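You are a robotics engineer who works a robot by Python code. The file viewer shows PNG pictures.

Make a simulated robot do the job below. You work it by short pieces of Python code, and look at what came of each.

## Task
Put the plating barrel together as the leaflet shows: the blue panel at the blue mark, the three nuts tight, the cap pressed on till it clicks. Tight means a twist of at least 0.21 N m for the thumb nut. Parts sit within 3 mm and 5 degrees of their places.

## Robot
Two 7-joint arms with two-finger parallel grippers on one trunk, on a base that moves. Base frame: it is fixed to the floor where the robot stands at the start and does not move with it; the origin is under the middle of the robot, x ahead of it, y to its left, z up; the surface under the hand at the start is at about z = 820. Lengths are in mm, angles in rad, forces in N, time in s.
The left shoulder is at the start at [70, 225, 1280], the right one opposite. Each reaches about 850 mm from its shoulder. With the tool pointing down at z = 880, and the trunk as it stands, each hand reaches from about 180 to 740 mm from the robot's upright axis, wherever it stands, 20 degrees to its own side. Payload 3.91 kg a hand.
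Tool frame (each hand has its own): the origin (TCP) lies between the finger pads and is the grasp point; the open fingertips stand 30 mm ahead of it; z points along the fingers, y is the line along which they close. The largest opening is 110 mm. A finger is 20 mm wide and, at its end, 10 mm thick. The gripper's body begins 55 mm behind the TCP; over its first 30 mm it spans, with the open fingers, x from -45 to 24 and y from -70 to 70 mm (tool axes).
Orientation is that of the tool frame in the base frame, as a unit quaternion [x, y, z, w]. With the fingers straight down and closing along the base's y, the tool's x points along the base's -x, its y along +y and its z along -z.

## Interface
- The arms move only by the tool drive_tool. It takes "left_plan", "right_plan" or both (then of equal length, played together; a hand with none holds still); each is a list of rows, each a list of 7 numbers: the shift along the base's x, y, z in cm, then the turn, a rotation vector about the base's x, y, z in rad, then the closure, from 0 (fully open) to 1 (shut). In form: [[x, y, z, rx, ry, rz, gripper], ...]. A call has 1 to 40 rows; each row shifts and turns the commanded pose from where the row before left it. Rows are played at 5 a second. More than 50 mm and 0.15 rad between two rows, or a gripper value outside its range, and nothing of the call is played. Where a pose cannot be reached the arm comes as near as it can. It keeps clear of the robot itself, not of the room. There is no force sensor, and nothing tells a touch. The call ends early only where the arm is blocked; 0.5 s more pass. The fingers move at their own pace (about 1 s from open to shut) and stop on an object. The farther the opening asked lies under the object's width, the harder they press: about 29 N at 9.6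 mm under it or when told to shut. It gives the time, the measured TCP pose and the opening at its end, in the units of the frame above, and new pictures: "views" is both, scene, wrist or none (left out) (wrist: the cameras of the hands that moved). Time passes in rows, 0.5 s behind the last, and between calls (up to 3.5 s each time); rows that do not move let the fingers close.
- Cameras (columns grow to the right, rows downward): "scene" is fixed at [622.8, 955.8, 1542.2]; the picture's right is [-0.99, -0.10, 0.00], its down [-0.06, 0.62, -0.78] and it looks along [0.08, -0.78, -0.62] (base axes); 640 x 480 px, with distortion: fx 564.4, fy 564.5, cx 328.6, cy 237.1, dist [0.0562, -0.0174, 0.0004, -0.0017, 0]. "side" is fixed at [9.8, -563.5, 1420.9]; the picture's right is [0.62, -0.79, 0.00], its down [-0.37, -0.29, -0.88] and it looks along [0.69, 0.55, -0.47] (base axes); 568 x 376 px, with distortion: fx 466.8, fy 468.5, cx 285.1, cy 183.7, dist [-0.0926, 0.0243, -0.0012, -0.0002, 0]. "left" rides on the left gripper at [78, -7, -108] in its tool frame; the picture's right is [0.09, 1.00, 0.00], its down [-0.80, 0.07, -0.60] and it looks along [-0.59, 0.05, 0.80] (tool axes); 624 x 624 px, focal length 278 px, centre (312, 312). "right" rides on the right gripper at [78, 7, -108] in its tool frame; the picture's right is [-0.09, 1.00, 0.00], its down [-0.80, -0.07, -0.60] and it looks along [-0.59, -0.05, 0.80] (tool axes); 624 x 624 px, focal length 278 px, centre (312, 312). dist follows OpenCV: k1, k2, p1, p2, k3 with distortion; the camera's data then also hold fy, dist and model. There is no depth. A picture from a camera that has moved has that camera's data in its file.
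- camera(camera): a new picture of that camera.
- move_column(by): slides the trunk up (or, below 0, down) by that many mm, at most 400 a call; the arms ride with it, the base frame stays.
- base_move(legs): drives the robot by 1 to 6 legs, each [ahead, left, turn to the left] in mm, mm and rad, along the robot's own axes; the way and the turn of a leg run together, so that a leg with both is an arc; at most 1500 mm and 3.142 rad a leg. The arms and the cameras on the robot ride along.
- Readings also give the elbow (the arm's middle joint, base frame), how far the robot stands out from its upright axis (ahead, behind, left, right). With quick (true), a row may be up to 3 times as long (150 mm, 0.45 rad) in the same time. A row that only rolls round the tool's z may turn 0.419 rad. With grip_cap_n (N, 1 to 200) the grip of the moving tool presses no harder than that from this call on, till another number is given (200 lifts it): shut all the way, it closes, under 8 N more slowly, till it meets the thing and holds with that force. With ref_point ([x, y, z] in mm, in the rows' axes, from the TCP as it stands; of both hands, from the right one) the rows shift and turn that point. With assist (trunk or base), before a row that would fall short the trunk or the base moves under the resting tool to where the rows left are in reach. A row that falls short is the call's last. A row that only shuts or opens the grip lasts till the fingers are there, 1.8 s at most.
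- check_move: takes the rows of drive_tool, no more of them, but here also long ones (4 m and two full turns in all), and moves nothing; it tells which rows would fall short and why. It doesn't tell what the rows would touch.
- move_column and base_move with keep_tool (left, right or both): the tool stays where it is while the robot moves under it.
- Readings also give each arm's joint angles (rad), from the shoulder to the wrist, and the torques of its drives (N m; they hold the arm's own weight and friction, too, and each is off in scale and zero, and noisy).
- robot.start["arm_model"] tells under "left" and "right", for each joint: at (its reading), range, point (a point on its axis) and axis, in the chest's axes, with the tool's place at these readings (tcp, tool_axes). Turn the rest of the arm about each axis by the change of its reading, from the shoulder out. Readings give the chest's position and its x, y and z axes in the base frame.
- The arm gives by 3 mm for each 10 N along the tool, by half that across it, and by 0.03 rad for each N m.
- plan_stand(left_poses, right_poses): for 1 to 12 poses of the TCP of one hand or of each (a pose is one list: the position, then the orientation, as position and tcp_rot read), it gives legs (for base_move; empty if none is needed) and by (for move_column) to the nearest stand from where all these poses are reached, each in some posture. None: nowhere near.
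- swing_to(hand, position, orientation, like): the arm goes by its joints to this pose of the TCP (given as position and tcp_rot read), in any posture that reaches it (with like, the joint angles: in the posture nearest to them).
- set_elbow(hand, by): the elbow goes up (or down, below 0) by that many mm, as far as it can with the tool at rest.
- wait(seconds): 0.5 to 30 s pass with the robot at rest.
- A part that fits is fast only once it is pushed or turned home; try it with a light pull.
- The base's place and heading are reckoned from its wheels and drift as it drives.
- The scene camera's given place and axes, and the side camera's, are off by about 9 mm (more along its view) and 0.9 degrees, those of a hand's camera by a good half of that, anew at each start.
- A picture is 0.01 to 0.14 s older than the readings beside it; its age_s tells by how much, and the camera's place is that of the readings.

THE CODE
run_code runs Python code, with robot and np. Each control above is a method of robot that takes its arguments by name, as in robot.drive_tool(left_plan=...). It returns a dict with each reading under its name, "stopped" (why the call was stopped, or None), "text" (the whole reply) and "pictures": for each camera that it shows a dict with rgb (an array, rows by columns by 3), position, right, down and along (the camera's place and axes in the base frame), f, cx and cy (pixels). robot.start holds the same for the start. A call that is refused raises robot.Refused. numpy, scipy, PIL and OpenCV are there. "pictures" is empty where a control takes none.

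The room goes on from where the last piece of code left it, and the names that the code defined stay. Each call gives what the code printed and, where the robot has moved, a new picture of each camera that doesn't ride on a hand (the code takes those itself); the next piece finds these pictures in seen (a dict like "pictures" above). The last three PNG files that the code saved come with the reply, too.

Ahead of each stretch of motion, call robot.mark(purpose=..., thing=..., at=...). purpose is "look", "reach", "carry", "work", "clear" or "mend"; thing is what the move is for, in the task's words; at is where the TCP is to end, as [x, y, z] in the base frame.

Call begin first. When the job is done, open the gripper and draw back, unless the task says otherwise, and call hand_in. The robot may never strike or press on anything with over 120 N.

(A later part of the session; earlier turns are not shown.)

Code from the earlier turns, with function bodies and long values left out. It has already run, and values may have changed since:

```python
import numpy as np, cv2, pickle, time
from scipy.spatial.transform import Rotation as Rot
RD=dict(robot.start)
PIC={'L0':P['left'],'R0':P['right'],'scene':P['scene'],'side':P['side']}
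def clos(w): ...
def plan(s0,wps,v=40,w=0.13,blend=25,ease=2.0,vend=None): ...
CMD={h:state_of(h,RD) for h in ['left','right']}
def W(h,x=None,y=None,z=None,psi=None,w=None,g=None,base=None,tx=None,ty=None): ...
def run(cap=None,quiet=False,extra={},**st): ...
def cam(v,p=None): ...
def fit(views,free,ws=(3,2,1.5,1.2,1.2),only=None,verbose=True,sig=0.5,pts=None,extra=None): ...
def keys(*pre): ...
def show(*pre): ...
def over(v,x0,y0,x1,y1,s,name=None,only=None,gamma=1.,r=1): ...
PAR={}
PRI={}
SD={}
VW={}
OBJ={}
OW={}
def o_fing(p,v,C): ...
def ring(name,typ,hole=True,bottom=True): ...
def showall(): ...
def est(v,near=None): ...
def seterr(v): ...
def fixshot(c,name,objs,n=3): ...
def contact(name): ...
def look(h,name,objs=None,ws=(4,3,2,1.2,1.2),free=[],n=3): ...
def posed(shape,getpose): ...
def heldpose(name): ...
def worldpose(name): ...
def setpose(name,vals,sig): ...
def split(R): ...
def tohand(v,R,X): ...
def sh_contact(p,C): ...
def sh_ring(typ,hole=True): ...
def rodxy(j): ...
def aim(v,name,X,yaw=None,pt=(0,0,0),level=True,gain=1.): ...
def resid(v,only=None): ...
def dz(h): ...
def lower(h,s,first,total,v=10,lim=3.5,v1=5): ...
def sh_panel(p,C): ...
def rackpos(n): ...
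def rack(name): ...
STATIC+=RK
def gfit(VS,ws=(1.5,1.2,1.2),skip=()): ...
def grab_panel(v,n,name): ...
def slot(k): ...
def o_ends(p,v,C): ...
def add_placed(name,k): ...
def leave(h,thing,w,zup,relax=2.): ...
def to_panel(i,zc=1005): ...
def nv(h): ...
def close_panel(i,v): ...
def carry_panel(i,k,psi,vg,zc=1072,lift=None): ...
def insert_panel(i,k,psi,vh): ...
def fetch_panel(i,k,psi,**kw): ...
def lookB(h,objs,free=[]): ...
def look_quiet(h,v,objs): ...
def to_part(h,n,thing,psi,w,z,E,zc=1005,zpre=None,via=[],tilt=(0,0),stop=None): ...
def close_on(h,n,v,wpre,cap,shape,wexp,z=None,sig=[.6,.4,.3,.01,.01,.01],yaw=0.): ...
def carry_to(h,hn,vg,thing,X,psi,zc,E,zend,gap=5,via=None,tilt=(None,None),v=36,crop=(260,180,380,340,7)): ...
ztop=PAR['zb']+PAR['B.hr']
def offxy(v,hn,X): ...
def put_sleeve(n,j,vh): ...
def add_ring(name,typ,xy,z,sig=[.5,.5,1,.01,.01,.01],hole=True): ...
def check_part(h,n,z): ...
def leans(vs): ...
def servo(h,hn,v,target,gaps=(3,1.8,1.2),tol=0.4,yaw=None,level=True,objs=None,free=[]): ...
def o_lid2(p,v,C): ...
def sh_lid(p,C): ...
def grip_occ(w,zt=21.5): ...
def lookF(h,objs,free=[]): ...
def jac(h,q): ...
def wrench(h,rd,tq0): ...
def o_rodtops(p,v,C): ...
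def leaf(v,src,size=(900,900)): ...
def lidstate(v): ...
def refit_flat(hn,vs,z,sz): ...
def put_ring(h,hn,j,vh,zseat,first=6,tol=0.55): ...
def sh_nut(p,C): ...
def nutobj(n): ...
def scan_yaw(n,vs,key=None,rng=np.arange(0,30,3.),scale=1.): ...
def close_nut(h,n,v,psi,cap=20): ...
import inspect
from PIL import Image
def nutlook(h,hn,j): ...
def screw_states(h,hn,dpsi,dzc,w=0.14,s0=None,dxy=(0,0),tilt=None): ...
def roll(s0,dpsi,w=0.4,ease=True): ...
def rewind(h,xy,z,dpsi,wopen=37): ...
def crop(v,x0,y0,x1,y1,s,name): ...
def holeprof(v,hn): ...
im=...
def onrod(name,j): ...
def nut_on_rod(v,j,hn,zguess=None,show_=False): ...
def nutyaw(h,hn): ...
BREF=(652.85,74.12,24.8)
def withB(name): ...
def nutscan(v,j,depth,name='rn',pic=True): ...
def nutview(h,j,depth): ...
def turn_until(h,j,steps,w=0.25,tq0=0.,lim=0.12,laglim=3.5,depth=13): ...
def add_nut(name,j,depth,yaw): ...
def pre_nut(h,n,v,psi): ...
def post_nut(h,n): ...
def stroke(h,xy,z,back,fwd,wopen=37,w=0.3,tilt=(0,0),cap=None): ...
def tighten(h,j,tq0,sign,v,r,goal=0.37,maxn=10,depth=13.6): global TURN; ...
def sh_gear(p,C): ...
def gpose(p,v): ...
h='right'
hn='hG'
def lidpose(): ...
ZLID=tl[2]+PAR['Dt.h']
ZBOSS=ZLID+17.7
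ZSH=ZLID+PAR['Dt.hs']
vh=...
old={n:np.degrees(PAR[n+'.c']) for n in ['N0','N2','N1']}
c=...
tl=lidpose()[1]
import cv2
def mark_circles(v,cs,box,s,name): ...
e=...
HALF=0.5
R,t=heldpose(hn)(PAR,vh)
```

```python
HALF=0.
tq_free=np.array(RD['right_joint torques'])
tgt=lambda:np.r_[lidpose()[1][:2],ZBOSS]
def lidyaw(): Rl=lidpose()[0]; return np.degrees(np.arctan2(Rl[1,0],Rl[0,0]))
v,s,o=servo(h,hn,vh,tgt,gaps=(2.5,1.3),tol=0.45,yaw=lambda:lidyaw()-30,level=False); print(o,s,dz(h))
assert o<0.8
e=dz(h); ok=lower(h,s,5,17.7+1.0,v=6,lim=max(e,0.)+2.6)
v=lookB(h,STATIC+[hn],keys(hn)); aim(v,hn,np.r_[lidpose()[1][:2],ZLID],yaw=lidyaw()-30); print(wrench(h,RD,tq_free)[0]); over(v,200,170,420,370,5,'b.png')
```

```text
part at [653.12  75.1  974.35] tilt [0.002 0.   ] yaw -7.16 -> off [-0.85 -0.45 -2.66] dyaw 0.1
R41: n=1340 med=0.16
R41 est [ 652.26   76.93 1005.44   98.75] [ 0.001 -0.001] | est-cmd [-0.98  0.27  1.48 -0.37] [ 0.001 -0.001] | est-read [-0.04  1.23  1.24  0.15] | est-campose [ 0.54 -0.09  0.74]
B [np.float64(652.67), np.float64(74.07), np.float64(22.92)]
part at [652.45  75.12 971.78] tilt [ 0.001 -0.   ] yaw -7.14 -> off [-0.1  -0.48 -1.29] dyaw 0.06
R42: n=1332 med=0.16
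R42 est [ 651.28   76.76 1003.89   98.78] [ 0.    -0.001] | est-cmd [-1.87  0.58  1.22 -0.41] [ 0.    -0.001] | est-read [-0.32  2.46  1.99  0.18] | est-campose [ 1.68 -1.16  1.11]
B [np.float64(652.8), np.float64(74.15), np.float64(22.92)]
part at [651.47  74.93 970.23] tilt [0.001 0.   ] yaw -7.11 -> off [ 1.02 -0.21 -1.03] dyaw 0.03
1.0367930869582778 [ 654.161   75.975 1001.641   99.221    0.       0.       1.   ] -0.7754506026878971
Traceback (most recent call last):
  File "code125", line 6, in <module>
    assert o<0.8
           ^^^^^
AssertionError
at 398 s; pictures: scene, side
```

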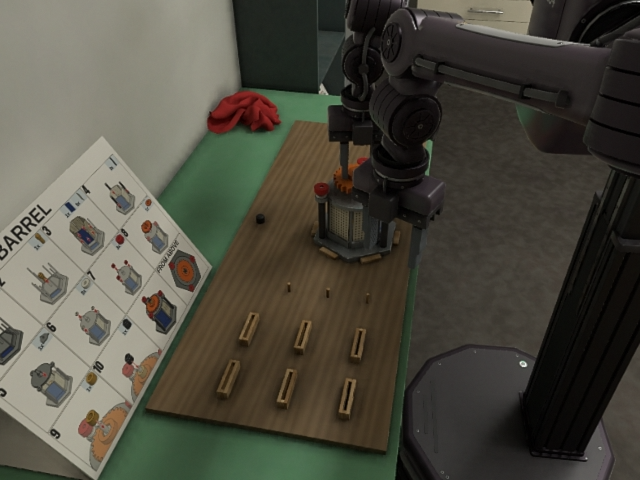

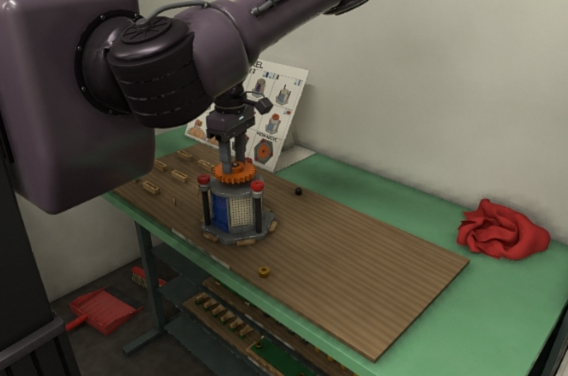

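```python
s[:2]=CMD[h][:2]+0.85*(s[:2]-CMD[h][:2])
ok=lower(h,s,5,17.7+1.0,v=6,lim=2.6)
v=lookB(h,STATIC+[hn],keys(hn)); aim(v,hn,np.r_[lidpose()[1][:2],ZLID],yaw=lidyaw()-30); print(wrench(h,RD,tq_free)[0]); over(v,200,170,420,370,5,'b.png')
```

```text
after first: dz 0.16 [14.03, 1.55, 8.04, -2.75, -0.19, -0.15, 0.15]
right cmd [654.01  76.01 982.94  99.22] meas-cmd [-2.41 -1.01  1.16 -0.62] tilt [0. 0.] w 39.3 
   q [1.862, 0.211, -1.983, 1.869, -1.157, 0.169, 1.482] tq [13.39, 0.55, 7.77, -2.95, -0.11, -0.19, 0.13] chest z 1281.5
R43: n=1394 med=0.19
R43 est [652.68  76.67 985.96  98.76] [-0.  0.] | est-cmd [-1.33  0.66  3.01 -0.46] [-0.  0.] | est-read [1.08 1.67 1.86 0.16] | est-campose [-0.81  0.09  2.1 ]
B [np.float64(652.7), np.float64(74.15), np.float64(22.89)]
part at [652.81  74.75 952.28] tilt [-0.003  0.002] yaw -7.13 -> off [-0.43 -0.03 -0.79] dyaw 0.02
[ 0.876  0.035  3.146 -0.196  0.479  0.099]
at 400 s; pictures: scene, side, b.png
```

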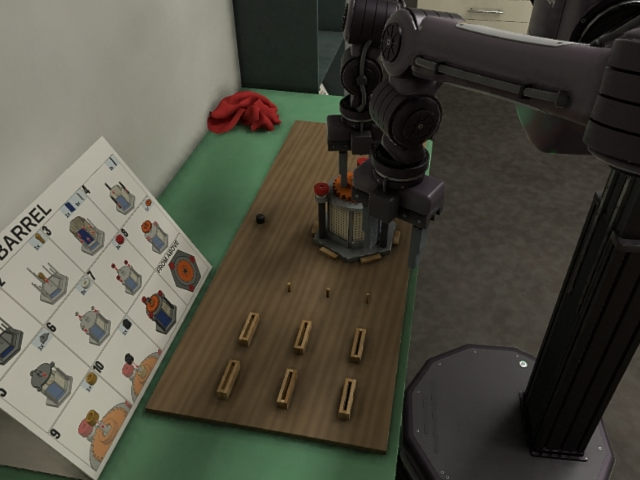

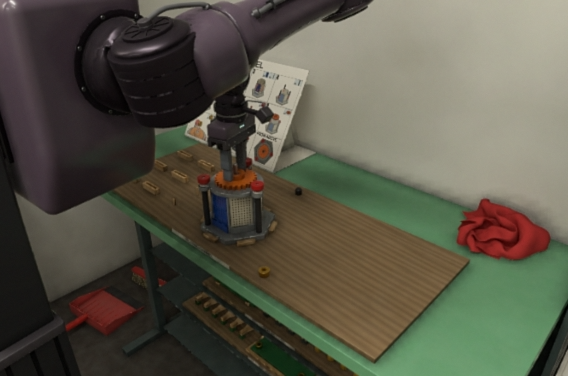

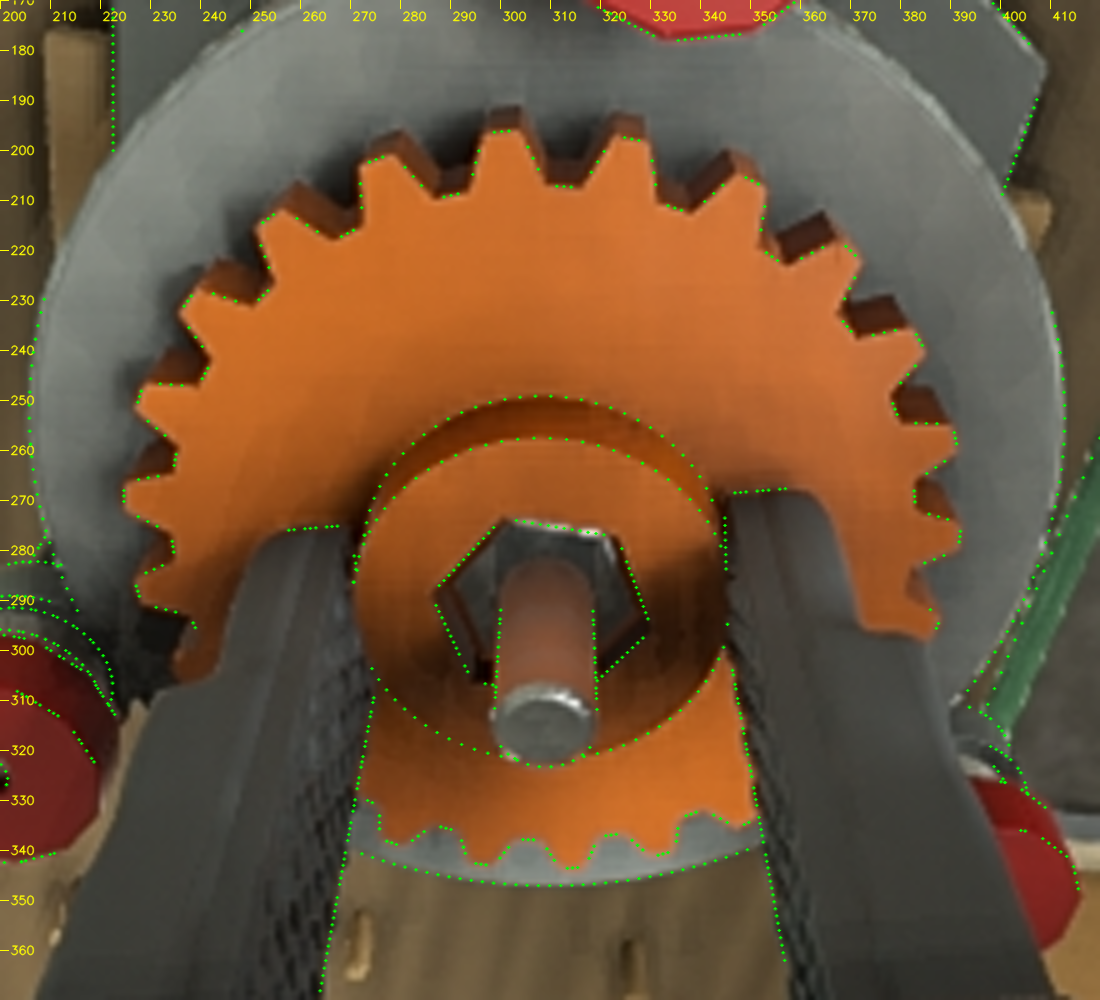

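```python
robot.mark(purpose='work',thing='gear',at=[652.7,76.5,985.])
run(right=plan(CMD[h],[W(h,z=CMD[h][2]-2.5)],v=2,ease=0.5))
v=lookB(h,STATIC+[hn],keys(hn)); aim(v,hn,np.r_[lidpose()[1][:2],ZLID],yaw=lidyaw()-30); print(wrench(h,RD,tq_free)[0]); show(hn)
```

```text
right cmd [654.01  76.01 980.44  99.22] meas-cmd [-2.41 -1.01  3.66 -0.62] tilt [ 0.002 -0.001] w 39.3 
   q [1.861, 0.211, -1.983, 1.866, -1.157, 0.169, 1.48] tq [12.22, 0.11, 6.24, -2.66, 0.0, -0.05, 0.09] chest z 1280.5
R44: n=1389 med=0.18
R44 est [652.41  76.47 985.38  98.73] [-0.    -0.003] | est-cmd [-1.59  0.46  4.94 -0.49] [-0.    -0.003] | est-read [0.81 1.47 1.28 0.13] | est-campose [-1.03 -0.08  1.55]
B [np.float64(652.41), np.float64(74.15), np.float64(22.85)]
part at [652.65  74.53 951.71] tilt [-0.003 -0.001] yaw -7.19 -> off [-0.56  0.18 -0.22] dyaw 0.04
[ 0.454 -0.243  7.618 -0.203  0.276  0.058]
hG x=-1.93(0.06) y=0.16(0.04) z=-33.67(0.09) a=0.0023(0.0021) b=0.0028(0.0018) c=-1.8487(0.0010)
at 400 s; pictures: scene, side
```

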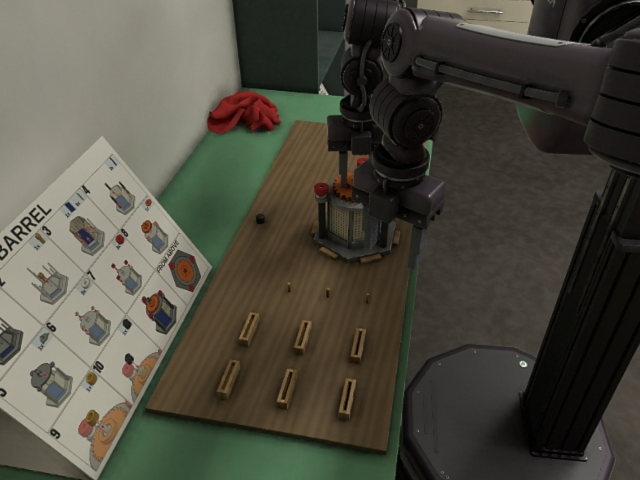

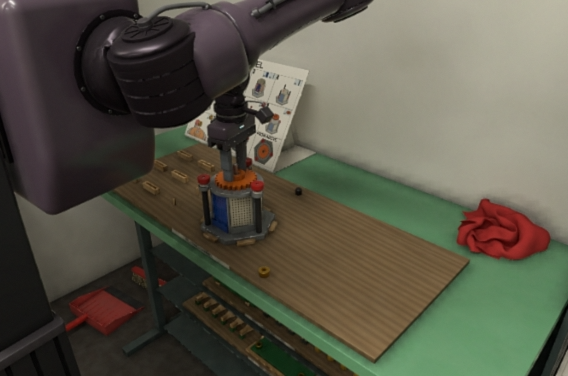

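```python
def add_world(name,shape,xyz,yaw):
    # store a placed part in the frame that rides on the base
    Rz=Rot.from_euler('z',BREF[2]-PAR['B.yaw'],degrees=True).as_matrix(); t=Rz@(np.array(xyz)-[PAR['B.x'],PAR['B.y'],0])+[BREF[0],BREF[1],0]
    setpose(name,[t[0],t[1],t[2]-PAR['zb'],0,0,np.radians(yaw+BREF[2]-PAR['B.yaw'])],[.5,.5,.5,.01,.01,.02]); OBJ[name]=posed(shape,withB(name)); STATIC.append(name); OW[name]=0.5
tl=lidpose()[1]; add_world('pG',sh_gear,[tl[0]+0.3,tl[1]-0.1,ZLID+0.1],-7.19); print(withB('pG')(PAR,None))
robot.mark(purpose='clear',thing='gear',at=[652.7,76.5,1022.])
o=W(h,z=CMD[h][2]+3.5,w=52)
run(quiet=True,right=[o,o,o]+list(plan(o,[W(h,base=o,z=1018)],v=25,ease=1.5)))
ZC=PAR['zb']+2+PAR['zt']; ER=np.array([-1.5,-0.3,1.3])
to_part(h,'collar','brass collar',100,38,ZC,ER,zc=None,zpre=ZC+60,via=[W(h,x=CMD[h][0]-55,y=CMD[h][1]-90,z=1022,w=44)],stop=ZC+12)
v=nv(h); look(h,v,free=keys('collar')); show('collar'); over(v,0,0,624,420,2,'a.png'); over(v,250,230,370,330,8,'b.png')
```

```text
(array([[ 0.992,  0.125,  0.   ],
       [-0.125,  0.992,  0.   ],
       [ 0.   ,  0.   ,  1.   ]]), array([652.393,  74.618, 951.592]))
every row is in reach
right cmd [551.28 -87.9  876.34 100.  ] meas-cmd [-1.28  0.5  -1.04 -0.34] tilt [ 0.    -0.003] w 38.1 
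   q [1.602, 0.775, -2.206, 2.246, -1.052, -0.354, 1.203] tq [11.04, -0.02, 5.98, 1.98, -0.16, 0.05, 0.07] chest z 1281.0
R45: n=328 med=0.16
R45 est [550.67 -87.03 876.31  99.64] [ 0.    -0.003] | est-cmd [-0.61  0.86 -0.03 -0.36] [ 0.    -0.003] | est-read [ 0.67  0.37  1.01 -0.02] | est-campose [-0.    0.01 -0.23]
collar x=549.22(0.24) y=-89.77(1.01)
at 404 s; pictures: scene, side, a.png, b.png
```

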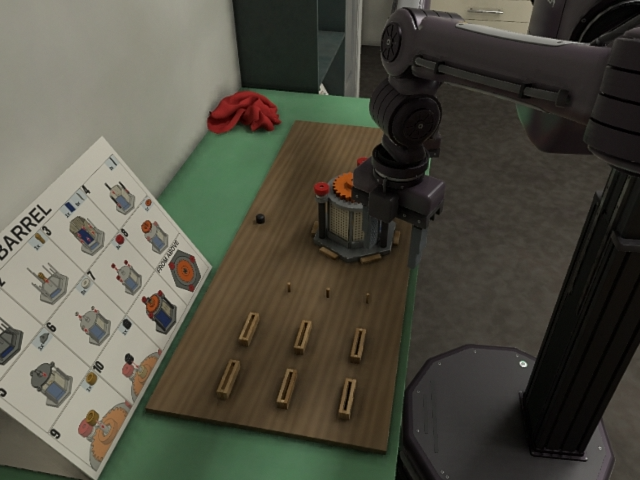

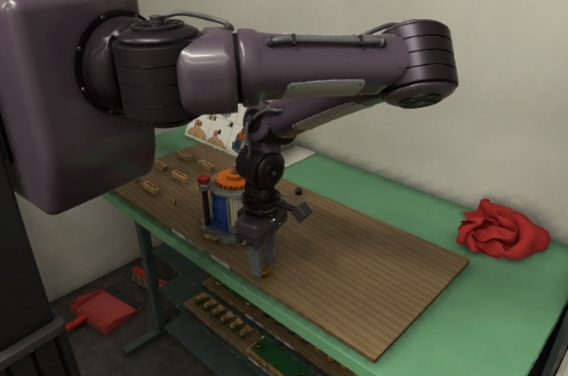

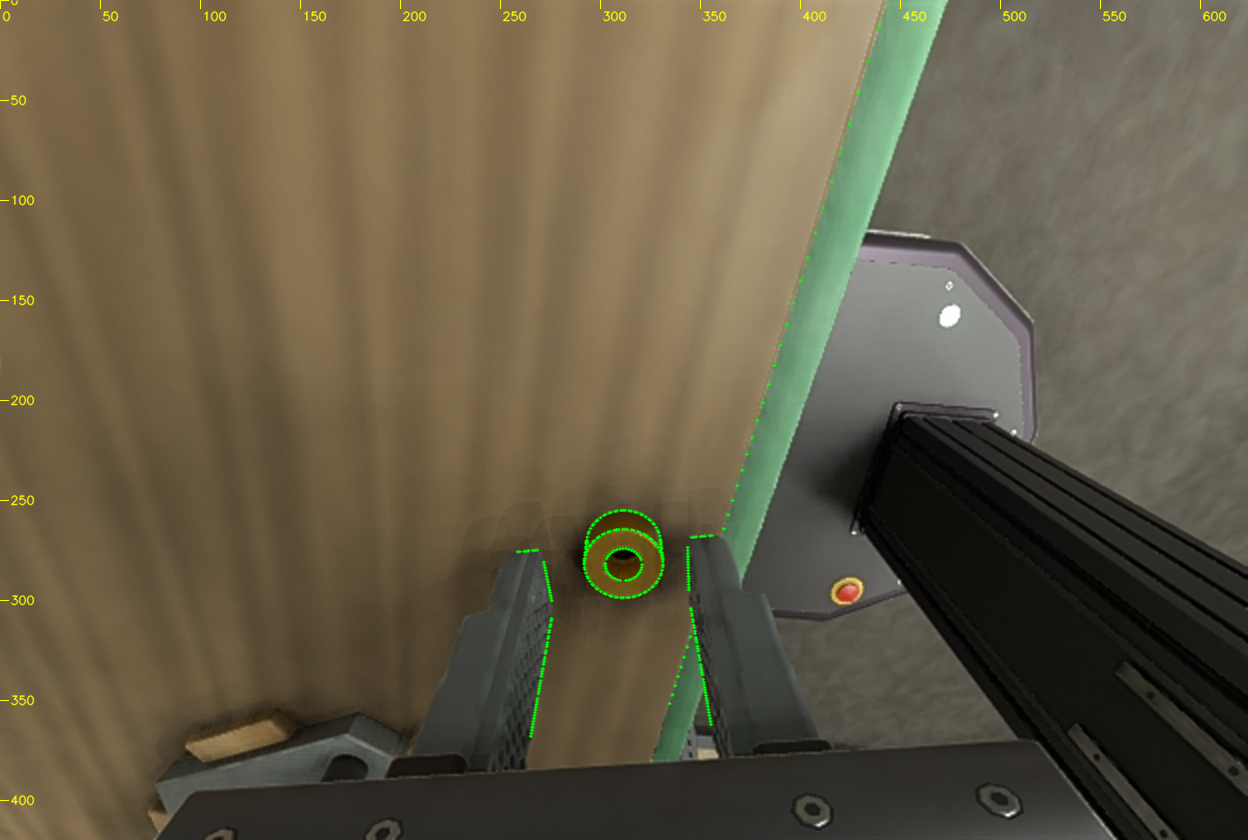

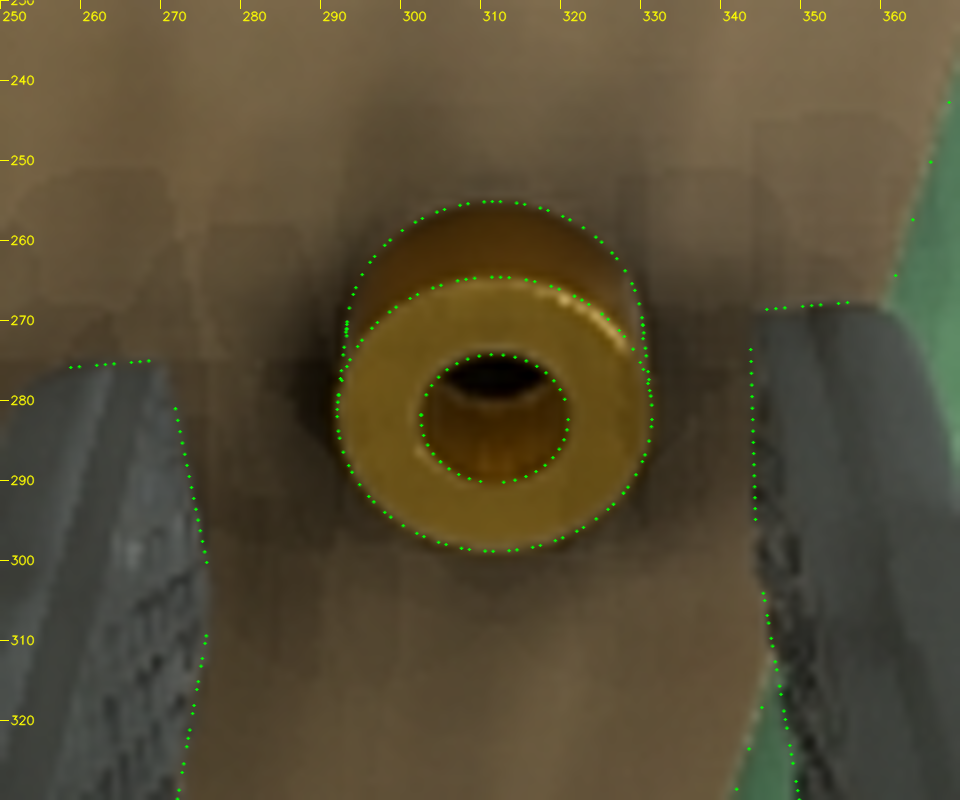

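```python
for k,x,s_ in [('collar.x',549.7,.4),('collar.y',-88.3,.4)]: PAR[k]=x; PRI[k]=(x,s_)
for k in keys(v)[:3]: PRI[k]=(PRI[k][0],1.5)
fit([v],keys(v),ws=(4,3,2)); fit([v],keys(v)+keys('collar'),ws=(2,1.5,1.2,1.2)); seterr(v); show('collar')
e=est(v); s=CMD[h].copy(); s[:2]+=np.array([PAR['collar.x'],PAR['collar.y']])-e[:2]; s[2]+=ZC-e[2]; s[4:6]-=0.6*e[4:6]; s[6]=clos(30); print(s-CMD[h])
run(right=list(plan(CMD[h],[s],v=6,ease=0.5))+[W(h,base=s,g=1)],cap=18)
vg=nv(h); look(h,vg,free=keys('collar')); show('collar'); over(vg,250,230,370,330,8,'b.png')
```

```text
R45: n=328 med=0.19
R45: n=327 med=0.16
R45 est [550.93 -85.67 876.37  99.6 ] [ 0.    -0.003] | est-cmd [-0.35  2.23  0.03 -0.4 ] [ 0.    -0.003] | est-read [ 0.93  1.73  1.07 -0.05] | est-campose [ 0.25  1.38 -0.17]
collar x=549.47(0.21) y=-88.38(0.39)
[ -1.458  -2.707 -10.731   0.     -0.      0.002   0.073]
right cmd [549.82 -90.6  865.61 100.  ] meas-cmd [-2.02 -0.5   1.49 -0.51] tilt [-0.003 -0.003] w 20.9 
   q [1.578, 0.778, -2.22, 2.232, -1.033, -0.38, 1.18] tq [10.78, -0.75, 6.03, 1.84, -0.11, 0.08, 0.13] chest z 1281.0
R46: n=256 med=0.23
R46 est [549.61 -89.48 866.86  99.62] [-0.005 -0.004] | est-cmd [-0.21  1.12  1.26 -0.38] [-0.005 -0.005] | est-read [ 1.81  1.62 -0.24  0.12] | est-campose [2.56 1.21 0.42]
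collar x=549.30(0.36) y=-88.49(0.37)
at 407 s; pictures: scene, side, b.png
```

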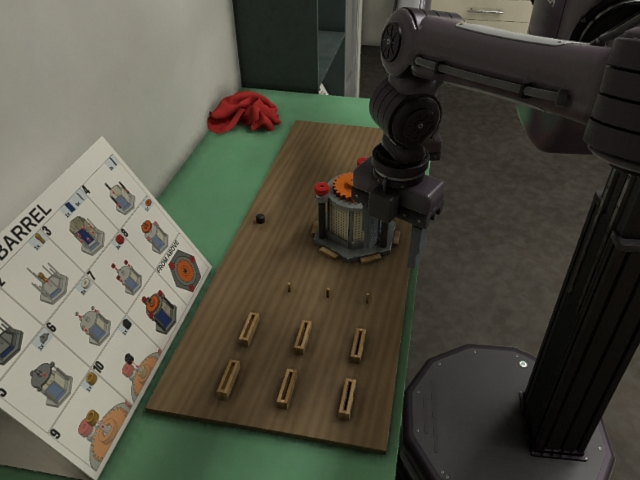

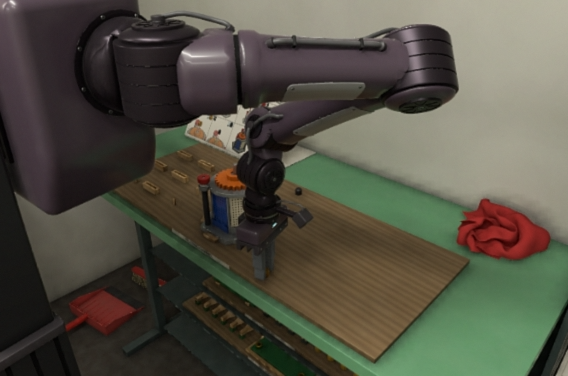

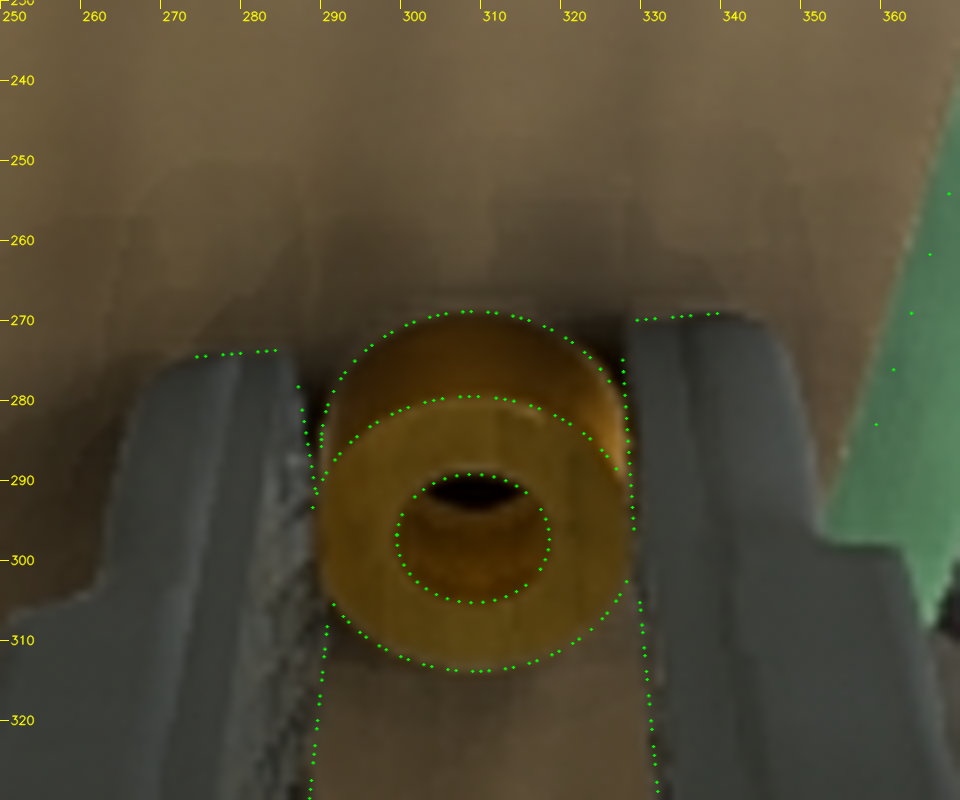

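```python
for k in keys(vg): PAR[k]=PRI[k][0]
for k,x,s_ in [('collar.x',549.5,.5),('collar.y',-88.4,.5)]: PAR[k]=x; PRI[k]=(x,s_)
fit([vg],keys(vg),only=['collar'],ws=(4,3,2)); over(vg,300,0,480,330,3,'a.png')
fit([vg],keys(vg)+keys('collar'),ws=(2,1.5,1.2,1.2)); seterr(vg); show('collar'); over(vg,300,0,480,330,3,'b.png')
print(tohand(vg,np.eye(3),np.array([PAR['collar.x'],PAR['collar.y'],PAR['zb']]))); show('Ct')
```

```text
R46: n=135 med=0.20
R46: n=254 med=0.23
R46 est [549.26 -89.63 866.84  99.61] [-0.005 -0.003] | est-cmd [-0.57  0.97  1.23 -0.39] [-0.005 -0.005] | est-read [ 1.46  1.47 -0.26  0.12] | est-campose [2.21 1.05 0.4 ]
collar x=548.94(0.45) y=-88.66(0.45)
[  1.147   0.212 -25.094   0.003  -0.005  -1.739]
Ct h=11.74(0.08) r=10.85(0.03) ri=5.07(0.05)
at 407 s; pictures: a.png, b.png
```

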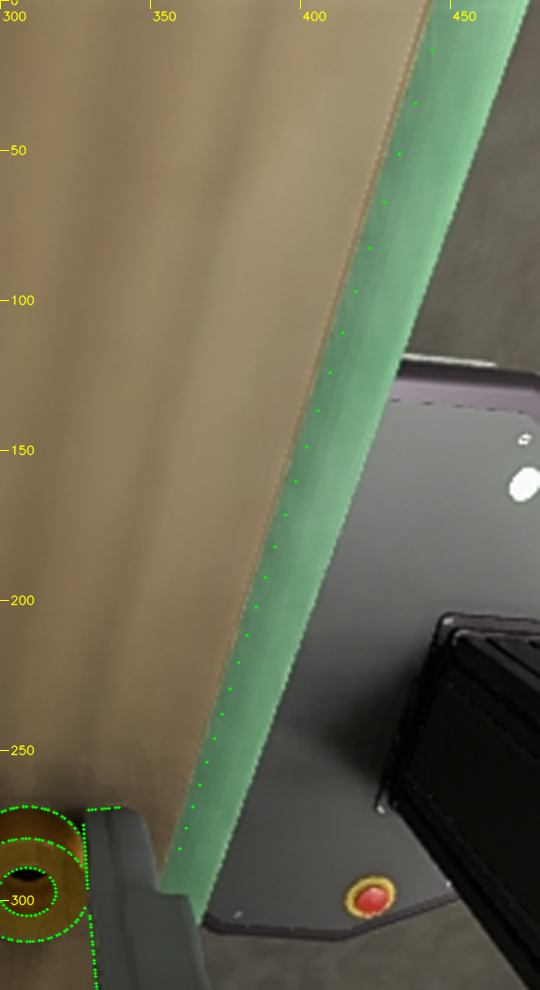

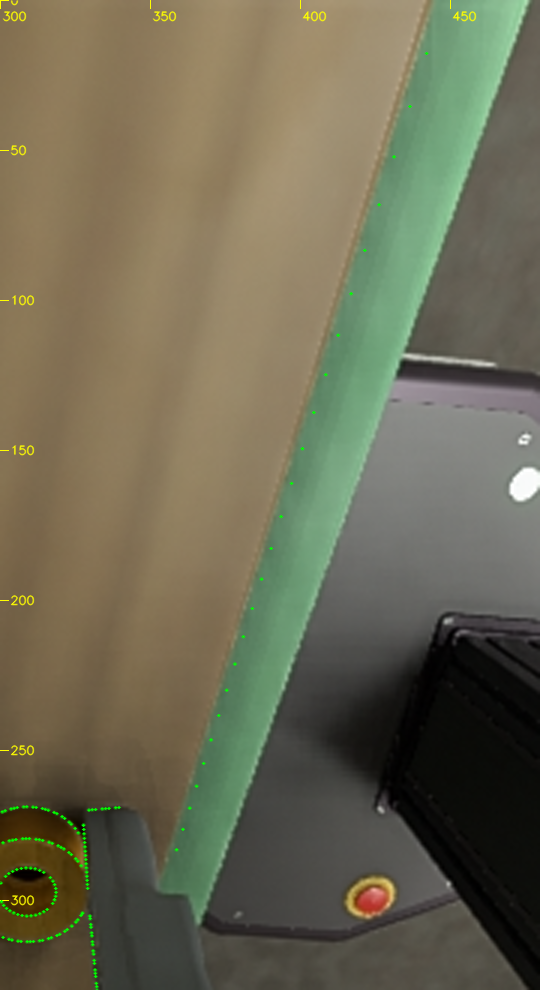

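```python
STATIC.remove('collar'); VW[vg]['objs'].remove('collar'); hn='hcollar'
d=tohand(vg,np.eye(3),np.array([PAR['collar.x'],PAR['collar.y'],PAR['zb']])); 
setpose(hn,d,[1.5,.5,.7,.005,.005,.01]); PRI[hn+'.z']=(-24.7,0.6); OBJ[hn]=posed(sh_ring('Ct'),heldpose(hn)); VW[vg]['objs'].append(hn)
fit([vg],keys(hn),only=[hn],ws=(1.5,1.2,1.2)); show(hn)
ER=np.array([-1.4,0.2,1.3]); X=np.r_[lidpose()[1][:2],ZSH]
vh=carry_to(h,hn,vg,'brass collar',X,100,1030,ER,ZLID+20,gap=3.5,via=[W(h,z=920),W(h,x=CMD[h][0]+25,y=CMD[h][1]+45,z=1028)],tilt=(0,0),v=36,crop=(250,220,370,340,8))
aim(vh,hn,np.r_[lidpose()[1][:2],ZSH]); print(RD['right_joint torques'])
```

```text
R46: n=135 med=0.21
hcollar x=0.99(0.24) y=0.25(0.08) z=-24.81(0.38) a=0.0016(0.0045) b=-0.0063(0.0043) c=-1.7385(0.0100)
every row is in reach
right cmd [ 653.91   73.59 1020.41  100.  ] meas-cmd [-0.21  2.61  1.09 -0.34] tilt [-0.002  0.004] w 20.9 
   q [1.944, 0.232, -1.941, 1.894, -1.192, 0.26, 1.477] tq [14.16, 1.9, 8.15, -2.57, -0.15, -0.06, 0.13] chest z 1279.9
R47: n=1543 med=0.22
R47 est [ 652.84   75.63 1022.29   99.58] [-0.002  0.002] | est-cmd [-1.07  2.04  1.88 -0.42] [-0.002  0.002] | est-read [-0.86 -0.57  0.79 -0.07] | est-campose [-0.37  0.09  1.51]
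B [np.float64(652.35), np.float64(74.16), np.float64(22.94)]
hcollar x=1.34(0.22) y=0.19(0.07) z=-25.54(0.34) a=0.0025(0.0046) b=-0.0034(0.0046) c=-1.7385(0.0100)
part at [652.37  76.86 996.75] tilt [0.001 0.005] yaw -0.03 -> off [-0.34 -2.13 -3.35] dyaw 0.0
[14.16, 1.9, 8.15, -2.57, -0.15, -0.06, 0.13]
at 410 s; pictures: scene, side, a.png, b.png
```

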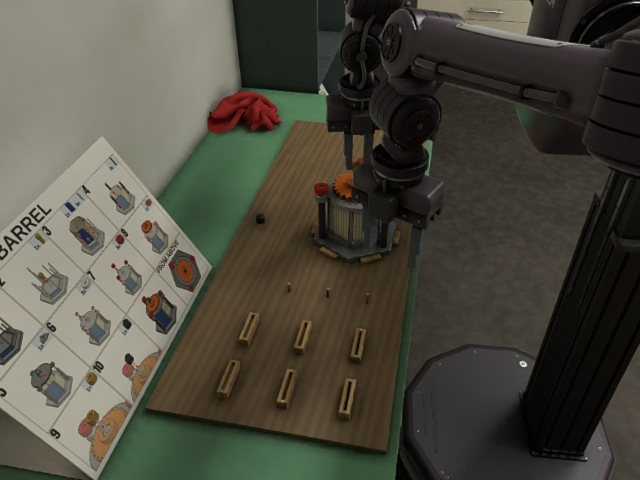

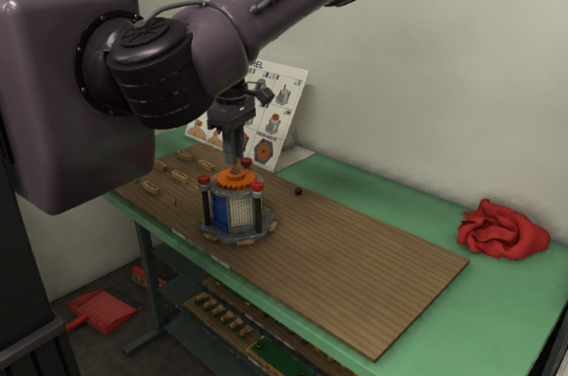

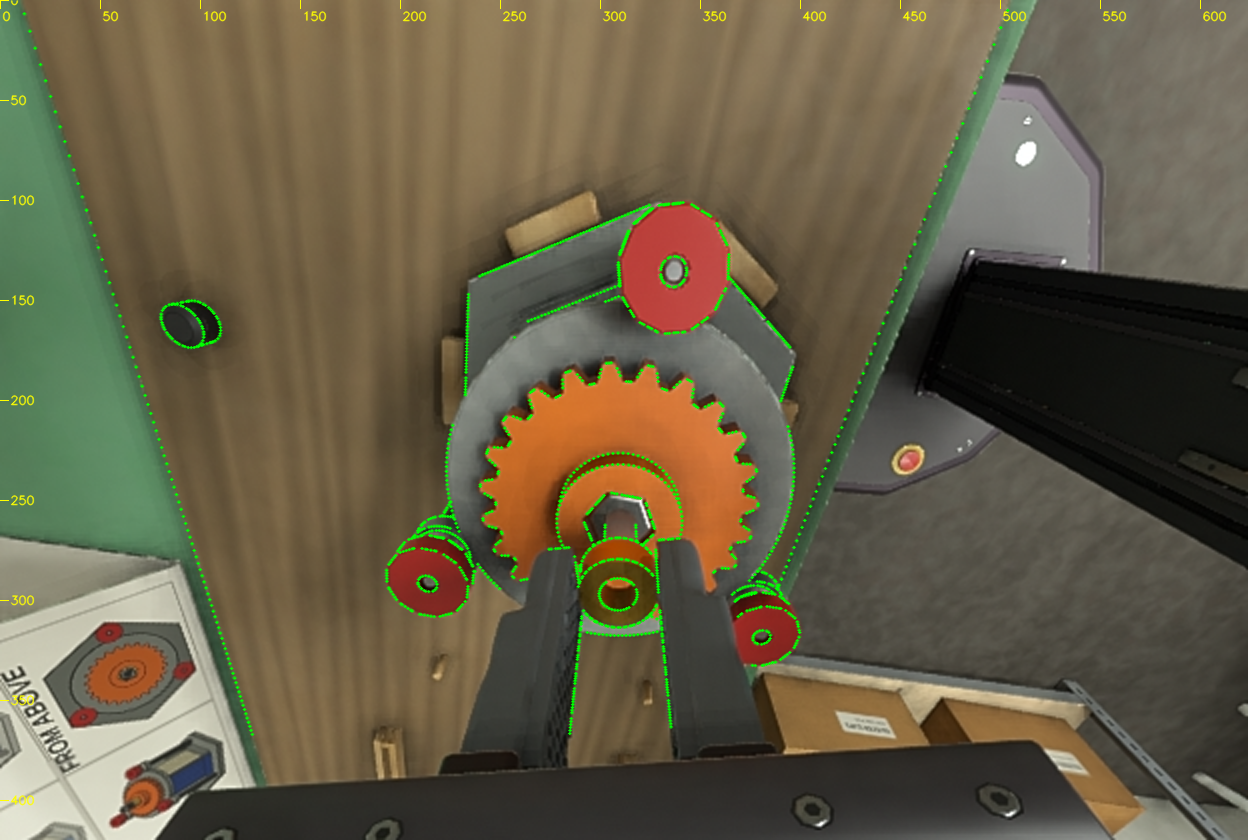

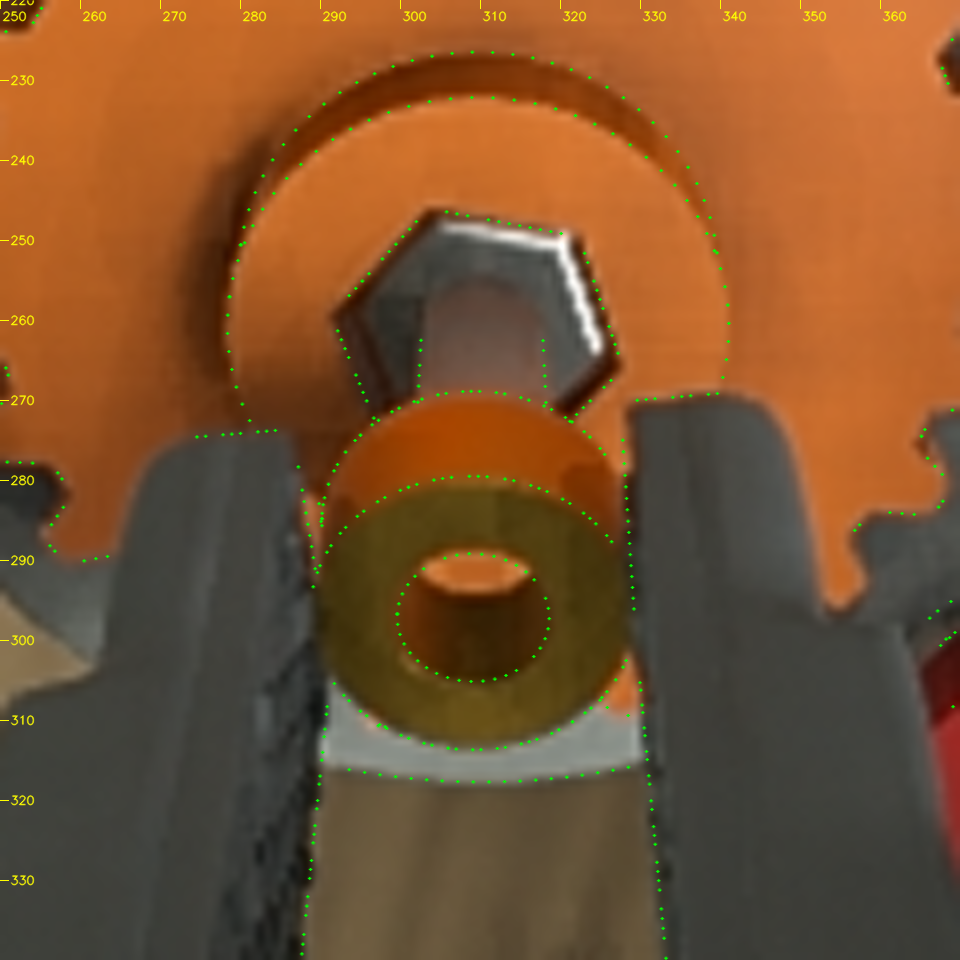

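```python
PAR[hn+'.x']=1.14; PAR[hn+'.z']=-25.15
tq_free=np.array(RD['right_joint torques']); tgt=lambda:np.r_[lidpose()[1][:2],ZSH]
v,s,o=servo(h,hn,vh,tgt,gaps=(2.2,1.5),tol=0.5,level=False); print(o,s,dz(h))
over(v,250,220,370,340,8,'a.png')
if o<0.8:
    e=dz(h); ok=lower(h,s,5,ZSH-ZLID-20+1.0,v=7,lim=max(e,0.)+2.4)
    v=lookB(h,STATIC+[hn]); aim(v,hn,np.r_[lidpose()[1][:2],ZLID+20]); print(wrench(h,RD,tq_free)[0]); over(v,250,220,370,340,8,'b.png')
```

```text
part at [652.41  76.67 997.14] tilt [0.001 0.005] yaw -0.03 -> off [-0.37 -1.94 -1.55] dyaw 0.0
R48: n=1531 med=0.22
R48 est [ 652.15   73.73 1020.46   99.62] [-0.001  0.001] | est-cmd [-1.39  2.08  1.6  -0.38] [-0.001  0.001] | est-read [-0.55  1.13  2.16 -0.03] | est-campose [ 0.01 -0.    1.44]
B [np.float64(652.34), np.float64(74.03), np.float64(22.89)]
part at [651.75  74.81 995.31] tilt [0.002 0.004] yaw 0.01 -> off [ 0.27 -0.21 -1.92] dyaw 0.0
0.3461476112378015 [ 653.81    71.434 1016.945  100.       0.       0.       1.   ] -0.5607218616222553
after first: dz 1.65 [13.38, 1.46, 7.01, -1.66, -0.75, 0.31, 0.14]
right cmd [653.81  71.43 994.04 100.  ] meas-cmd [-1.31  0.27  3.46 -0.34] tilt [0.003 0.   ] w 20.9 
   q [1.911, 0.23, -1.986, 1.897, -1.147, 0.208, 1.473] tq [11.3, 0.28, 5.45, -2.06, -0.69, 0.25, 0.07] chest z 1279.7
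R49: n=1511 med=0.23
R49 est [652.09  72.05 998.16  99.64] [ 0.004 -0.001] | est-cmd [-1.72  0.62  4.12 -0.36] [ 0.004 -0.001] | est-read [-0.41  0.35  0.66 -0.01] | est-campose [1.25 0.08 0.33]
B [np.float64(652.43), np.float64(74.02), np.float64(22.97)]
part at [651.72  73.25 973.02] tilt [0.007 0.003] yaw 0.03 -> off [ 0.4   1.33 -1.53] dyaw 0.0
[-1.291 -2.978  8.694  1.361 -0.482 -0.055]
at 413 s; pictures: scene, side, a.png, b.png
```

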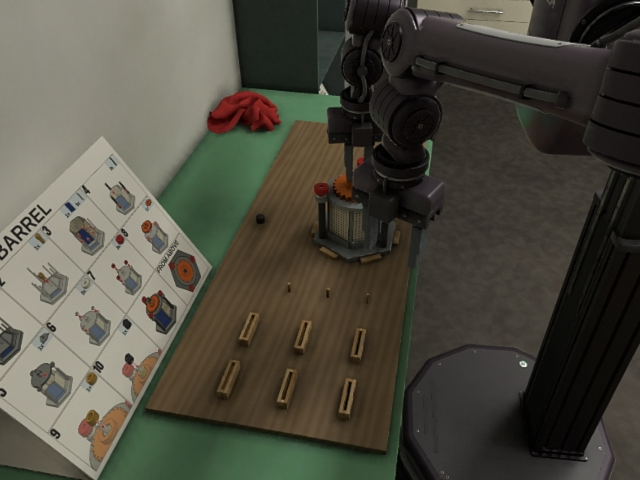

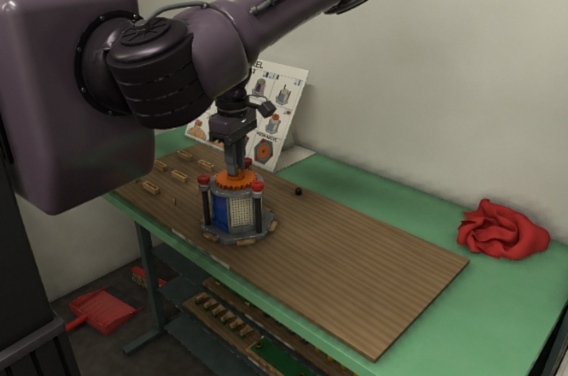

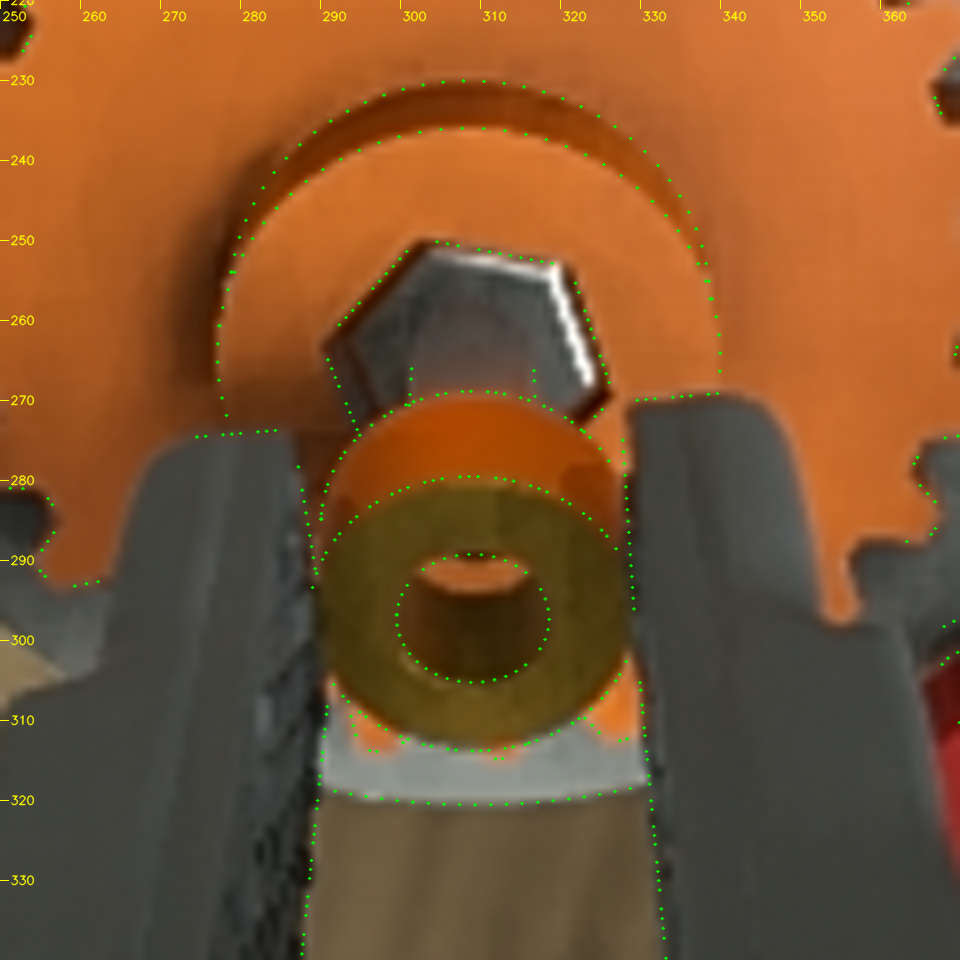

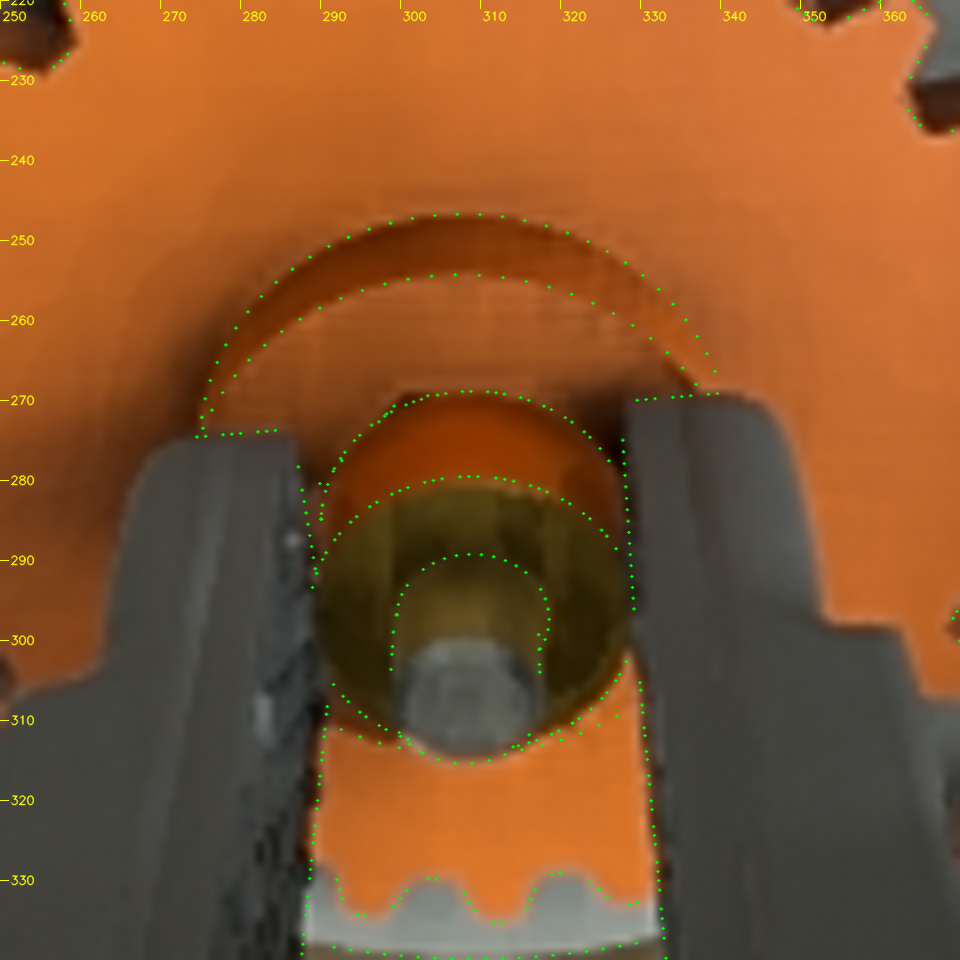

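```python
tl=lidpose()[1]; add_world('pC',sh_ring('Ct'),[tl[0],tl[1],ZLID+20.05],0)
robot.mark(purpose='clear',thing='brass collar',at=[652.3,72.5,1022.])
o=W(h,z=CMD[h][2]+2.8,w=34)
run(quiet=True,right=[o,o,o]+list(plan(o,[W(h,base=o,z=1019)],v=25,ease=1.5)))
vq=lookB(h,STATIC,['pC.z']); print('collar z',PAR['pC.z']+PAR['zb'],SD['pC.z'],'hub top',ZLID+20); over(vq,250,200,370,340,8,'c.png')
ZK=PAR['zb']+3.2+PAR['zt']; ER=np.array([-0.8,0.0,1.2])
to_part(h,'cap','cap',100,34,ZK,ER,zc=None,zpre=ZK+60,via=[W(h,x=CMD[h][0]+120,y=CMD[h][1]-15,z=1020)],stop=ZK+13)
v=nv(h); look(h,v); over(v,0,0,624,420,2,'a.png'); over(v,260,235,360,325,10,'b.png')
```

```text
R50: n=1500 med=0.22
R50 est [ 652.02   70.61 1021.24   99.63] [0.004 0.   ] | est-cmd [-1.79 -0.83  2.24 -0.37] [0.004 0.   ] | est-read [-1.88 -0.29  0.64 -0.03] | est-campose [ 0.07 -0.44  0.09]
B [np.float64(652.52), np.float64(73.95), np.float64(22.97)]
collar z 971.4277695518233 0.181116956137001 hub top 971.4915370885852
every row is in reach
right cmd [849.82  48.99 878.64 100.  ] meas-cmd [-0.62 -0.69  1.26 -0.27] tilt [-0.001 -0.002] w 34.1 
   q [1.548, -0.073, -2.229, 0.813, -1.04, 0.412, 0.841] tq [19.49, 0.21, 5.66, -4.03, -0.09, 0.0, 0.16] chest z 1283.7
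R51: n=400 med=0.19
R51 est [849.18  47.94 881.65  99.75] [0.001 0.002] | est-cmd [-0.63 -1.04  3.01 -0.25] [0.001 0.002] | est-read [-0.02 -0.36  1.75  0.02] | est-campose [-0.62 -0.94  0.94]
at 417 s; pictures: scene, side, c.png, a.png, b.png
```

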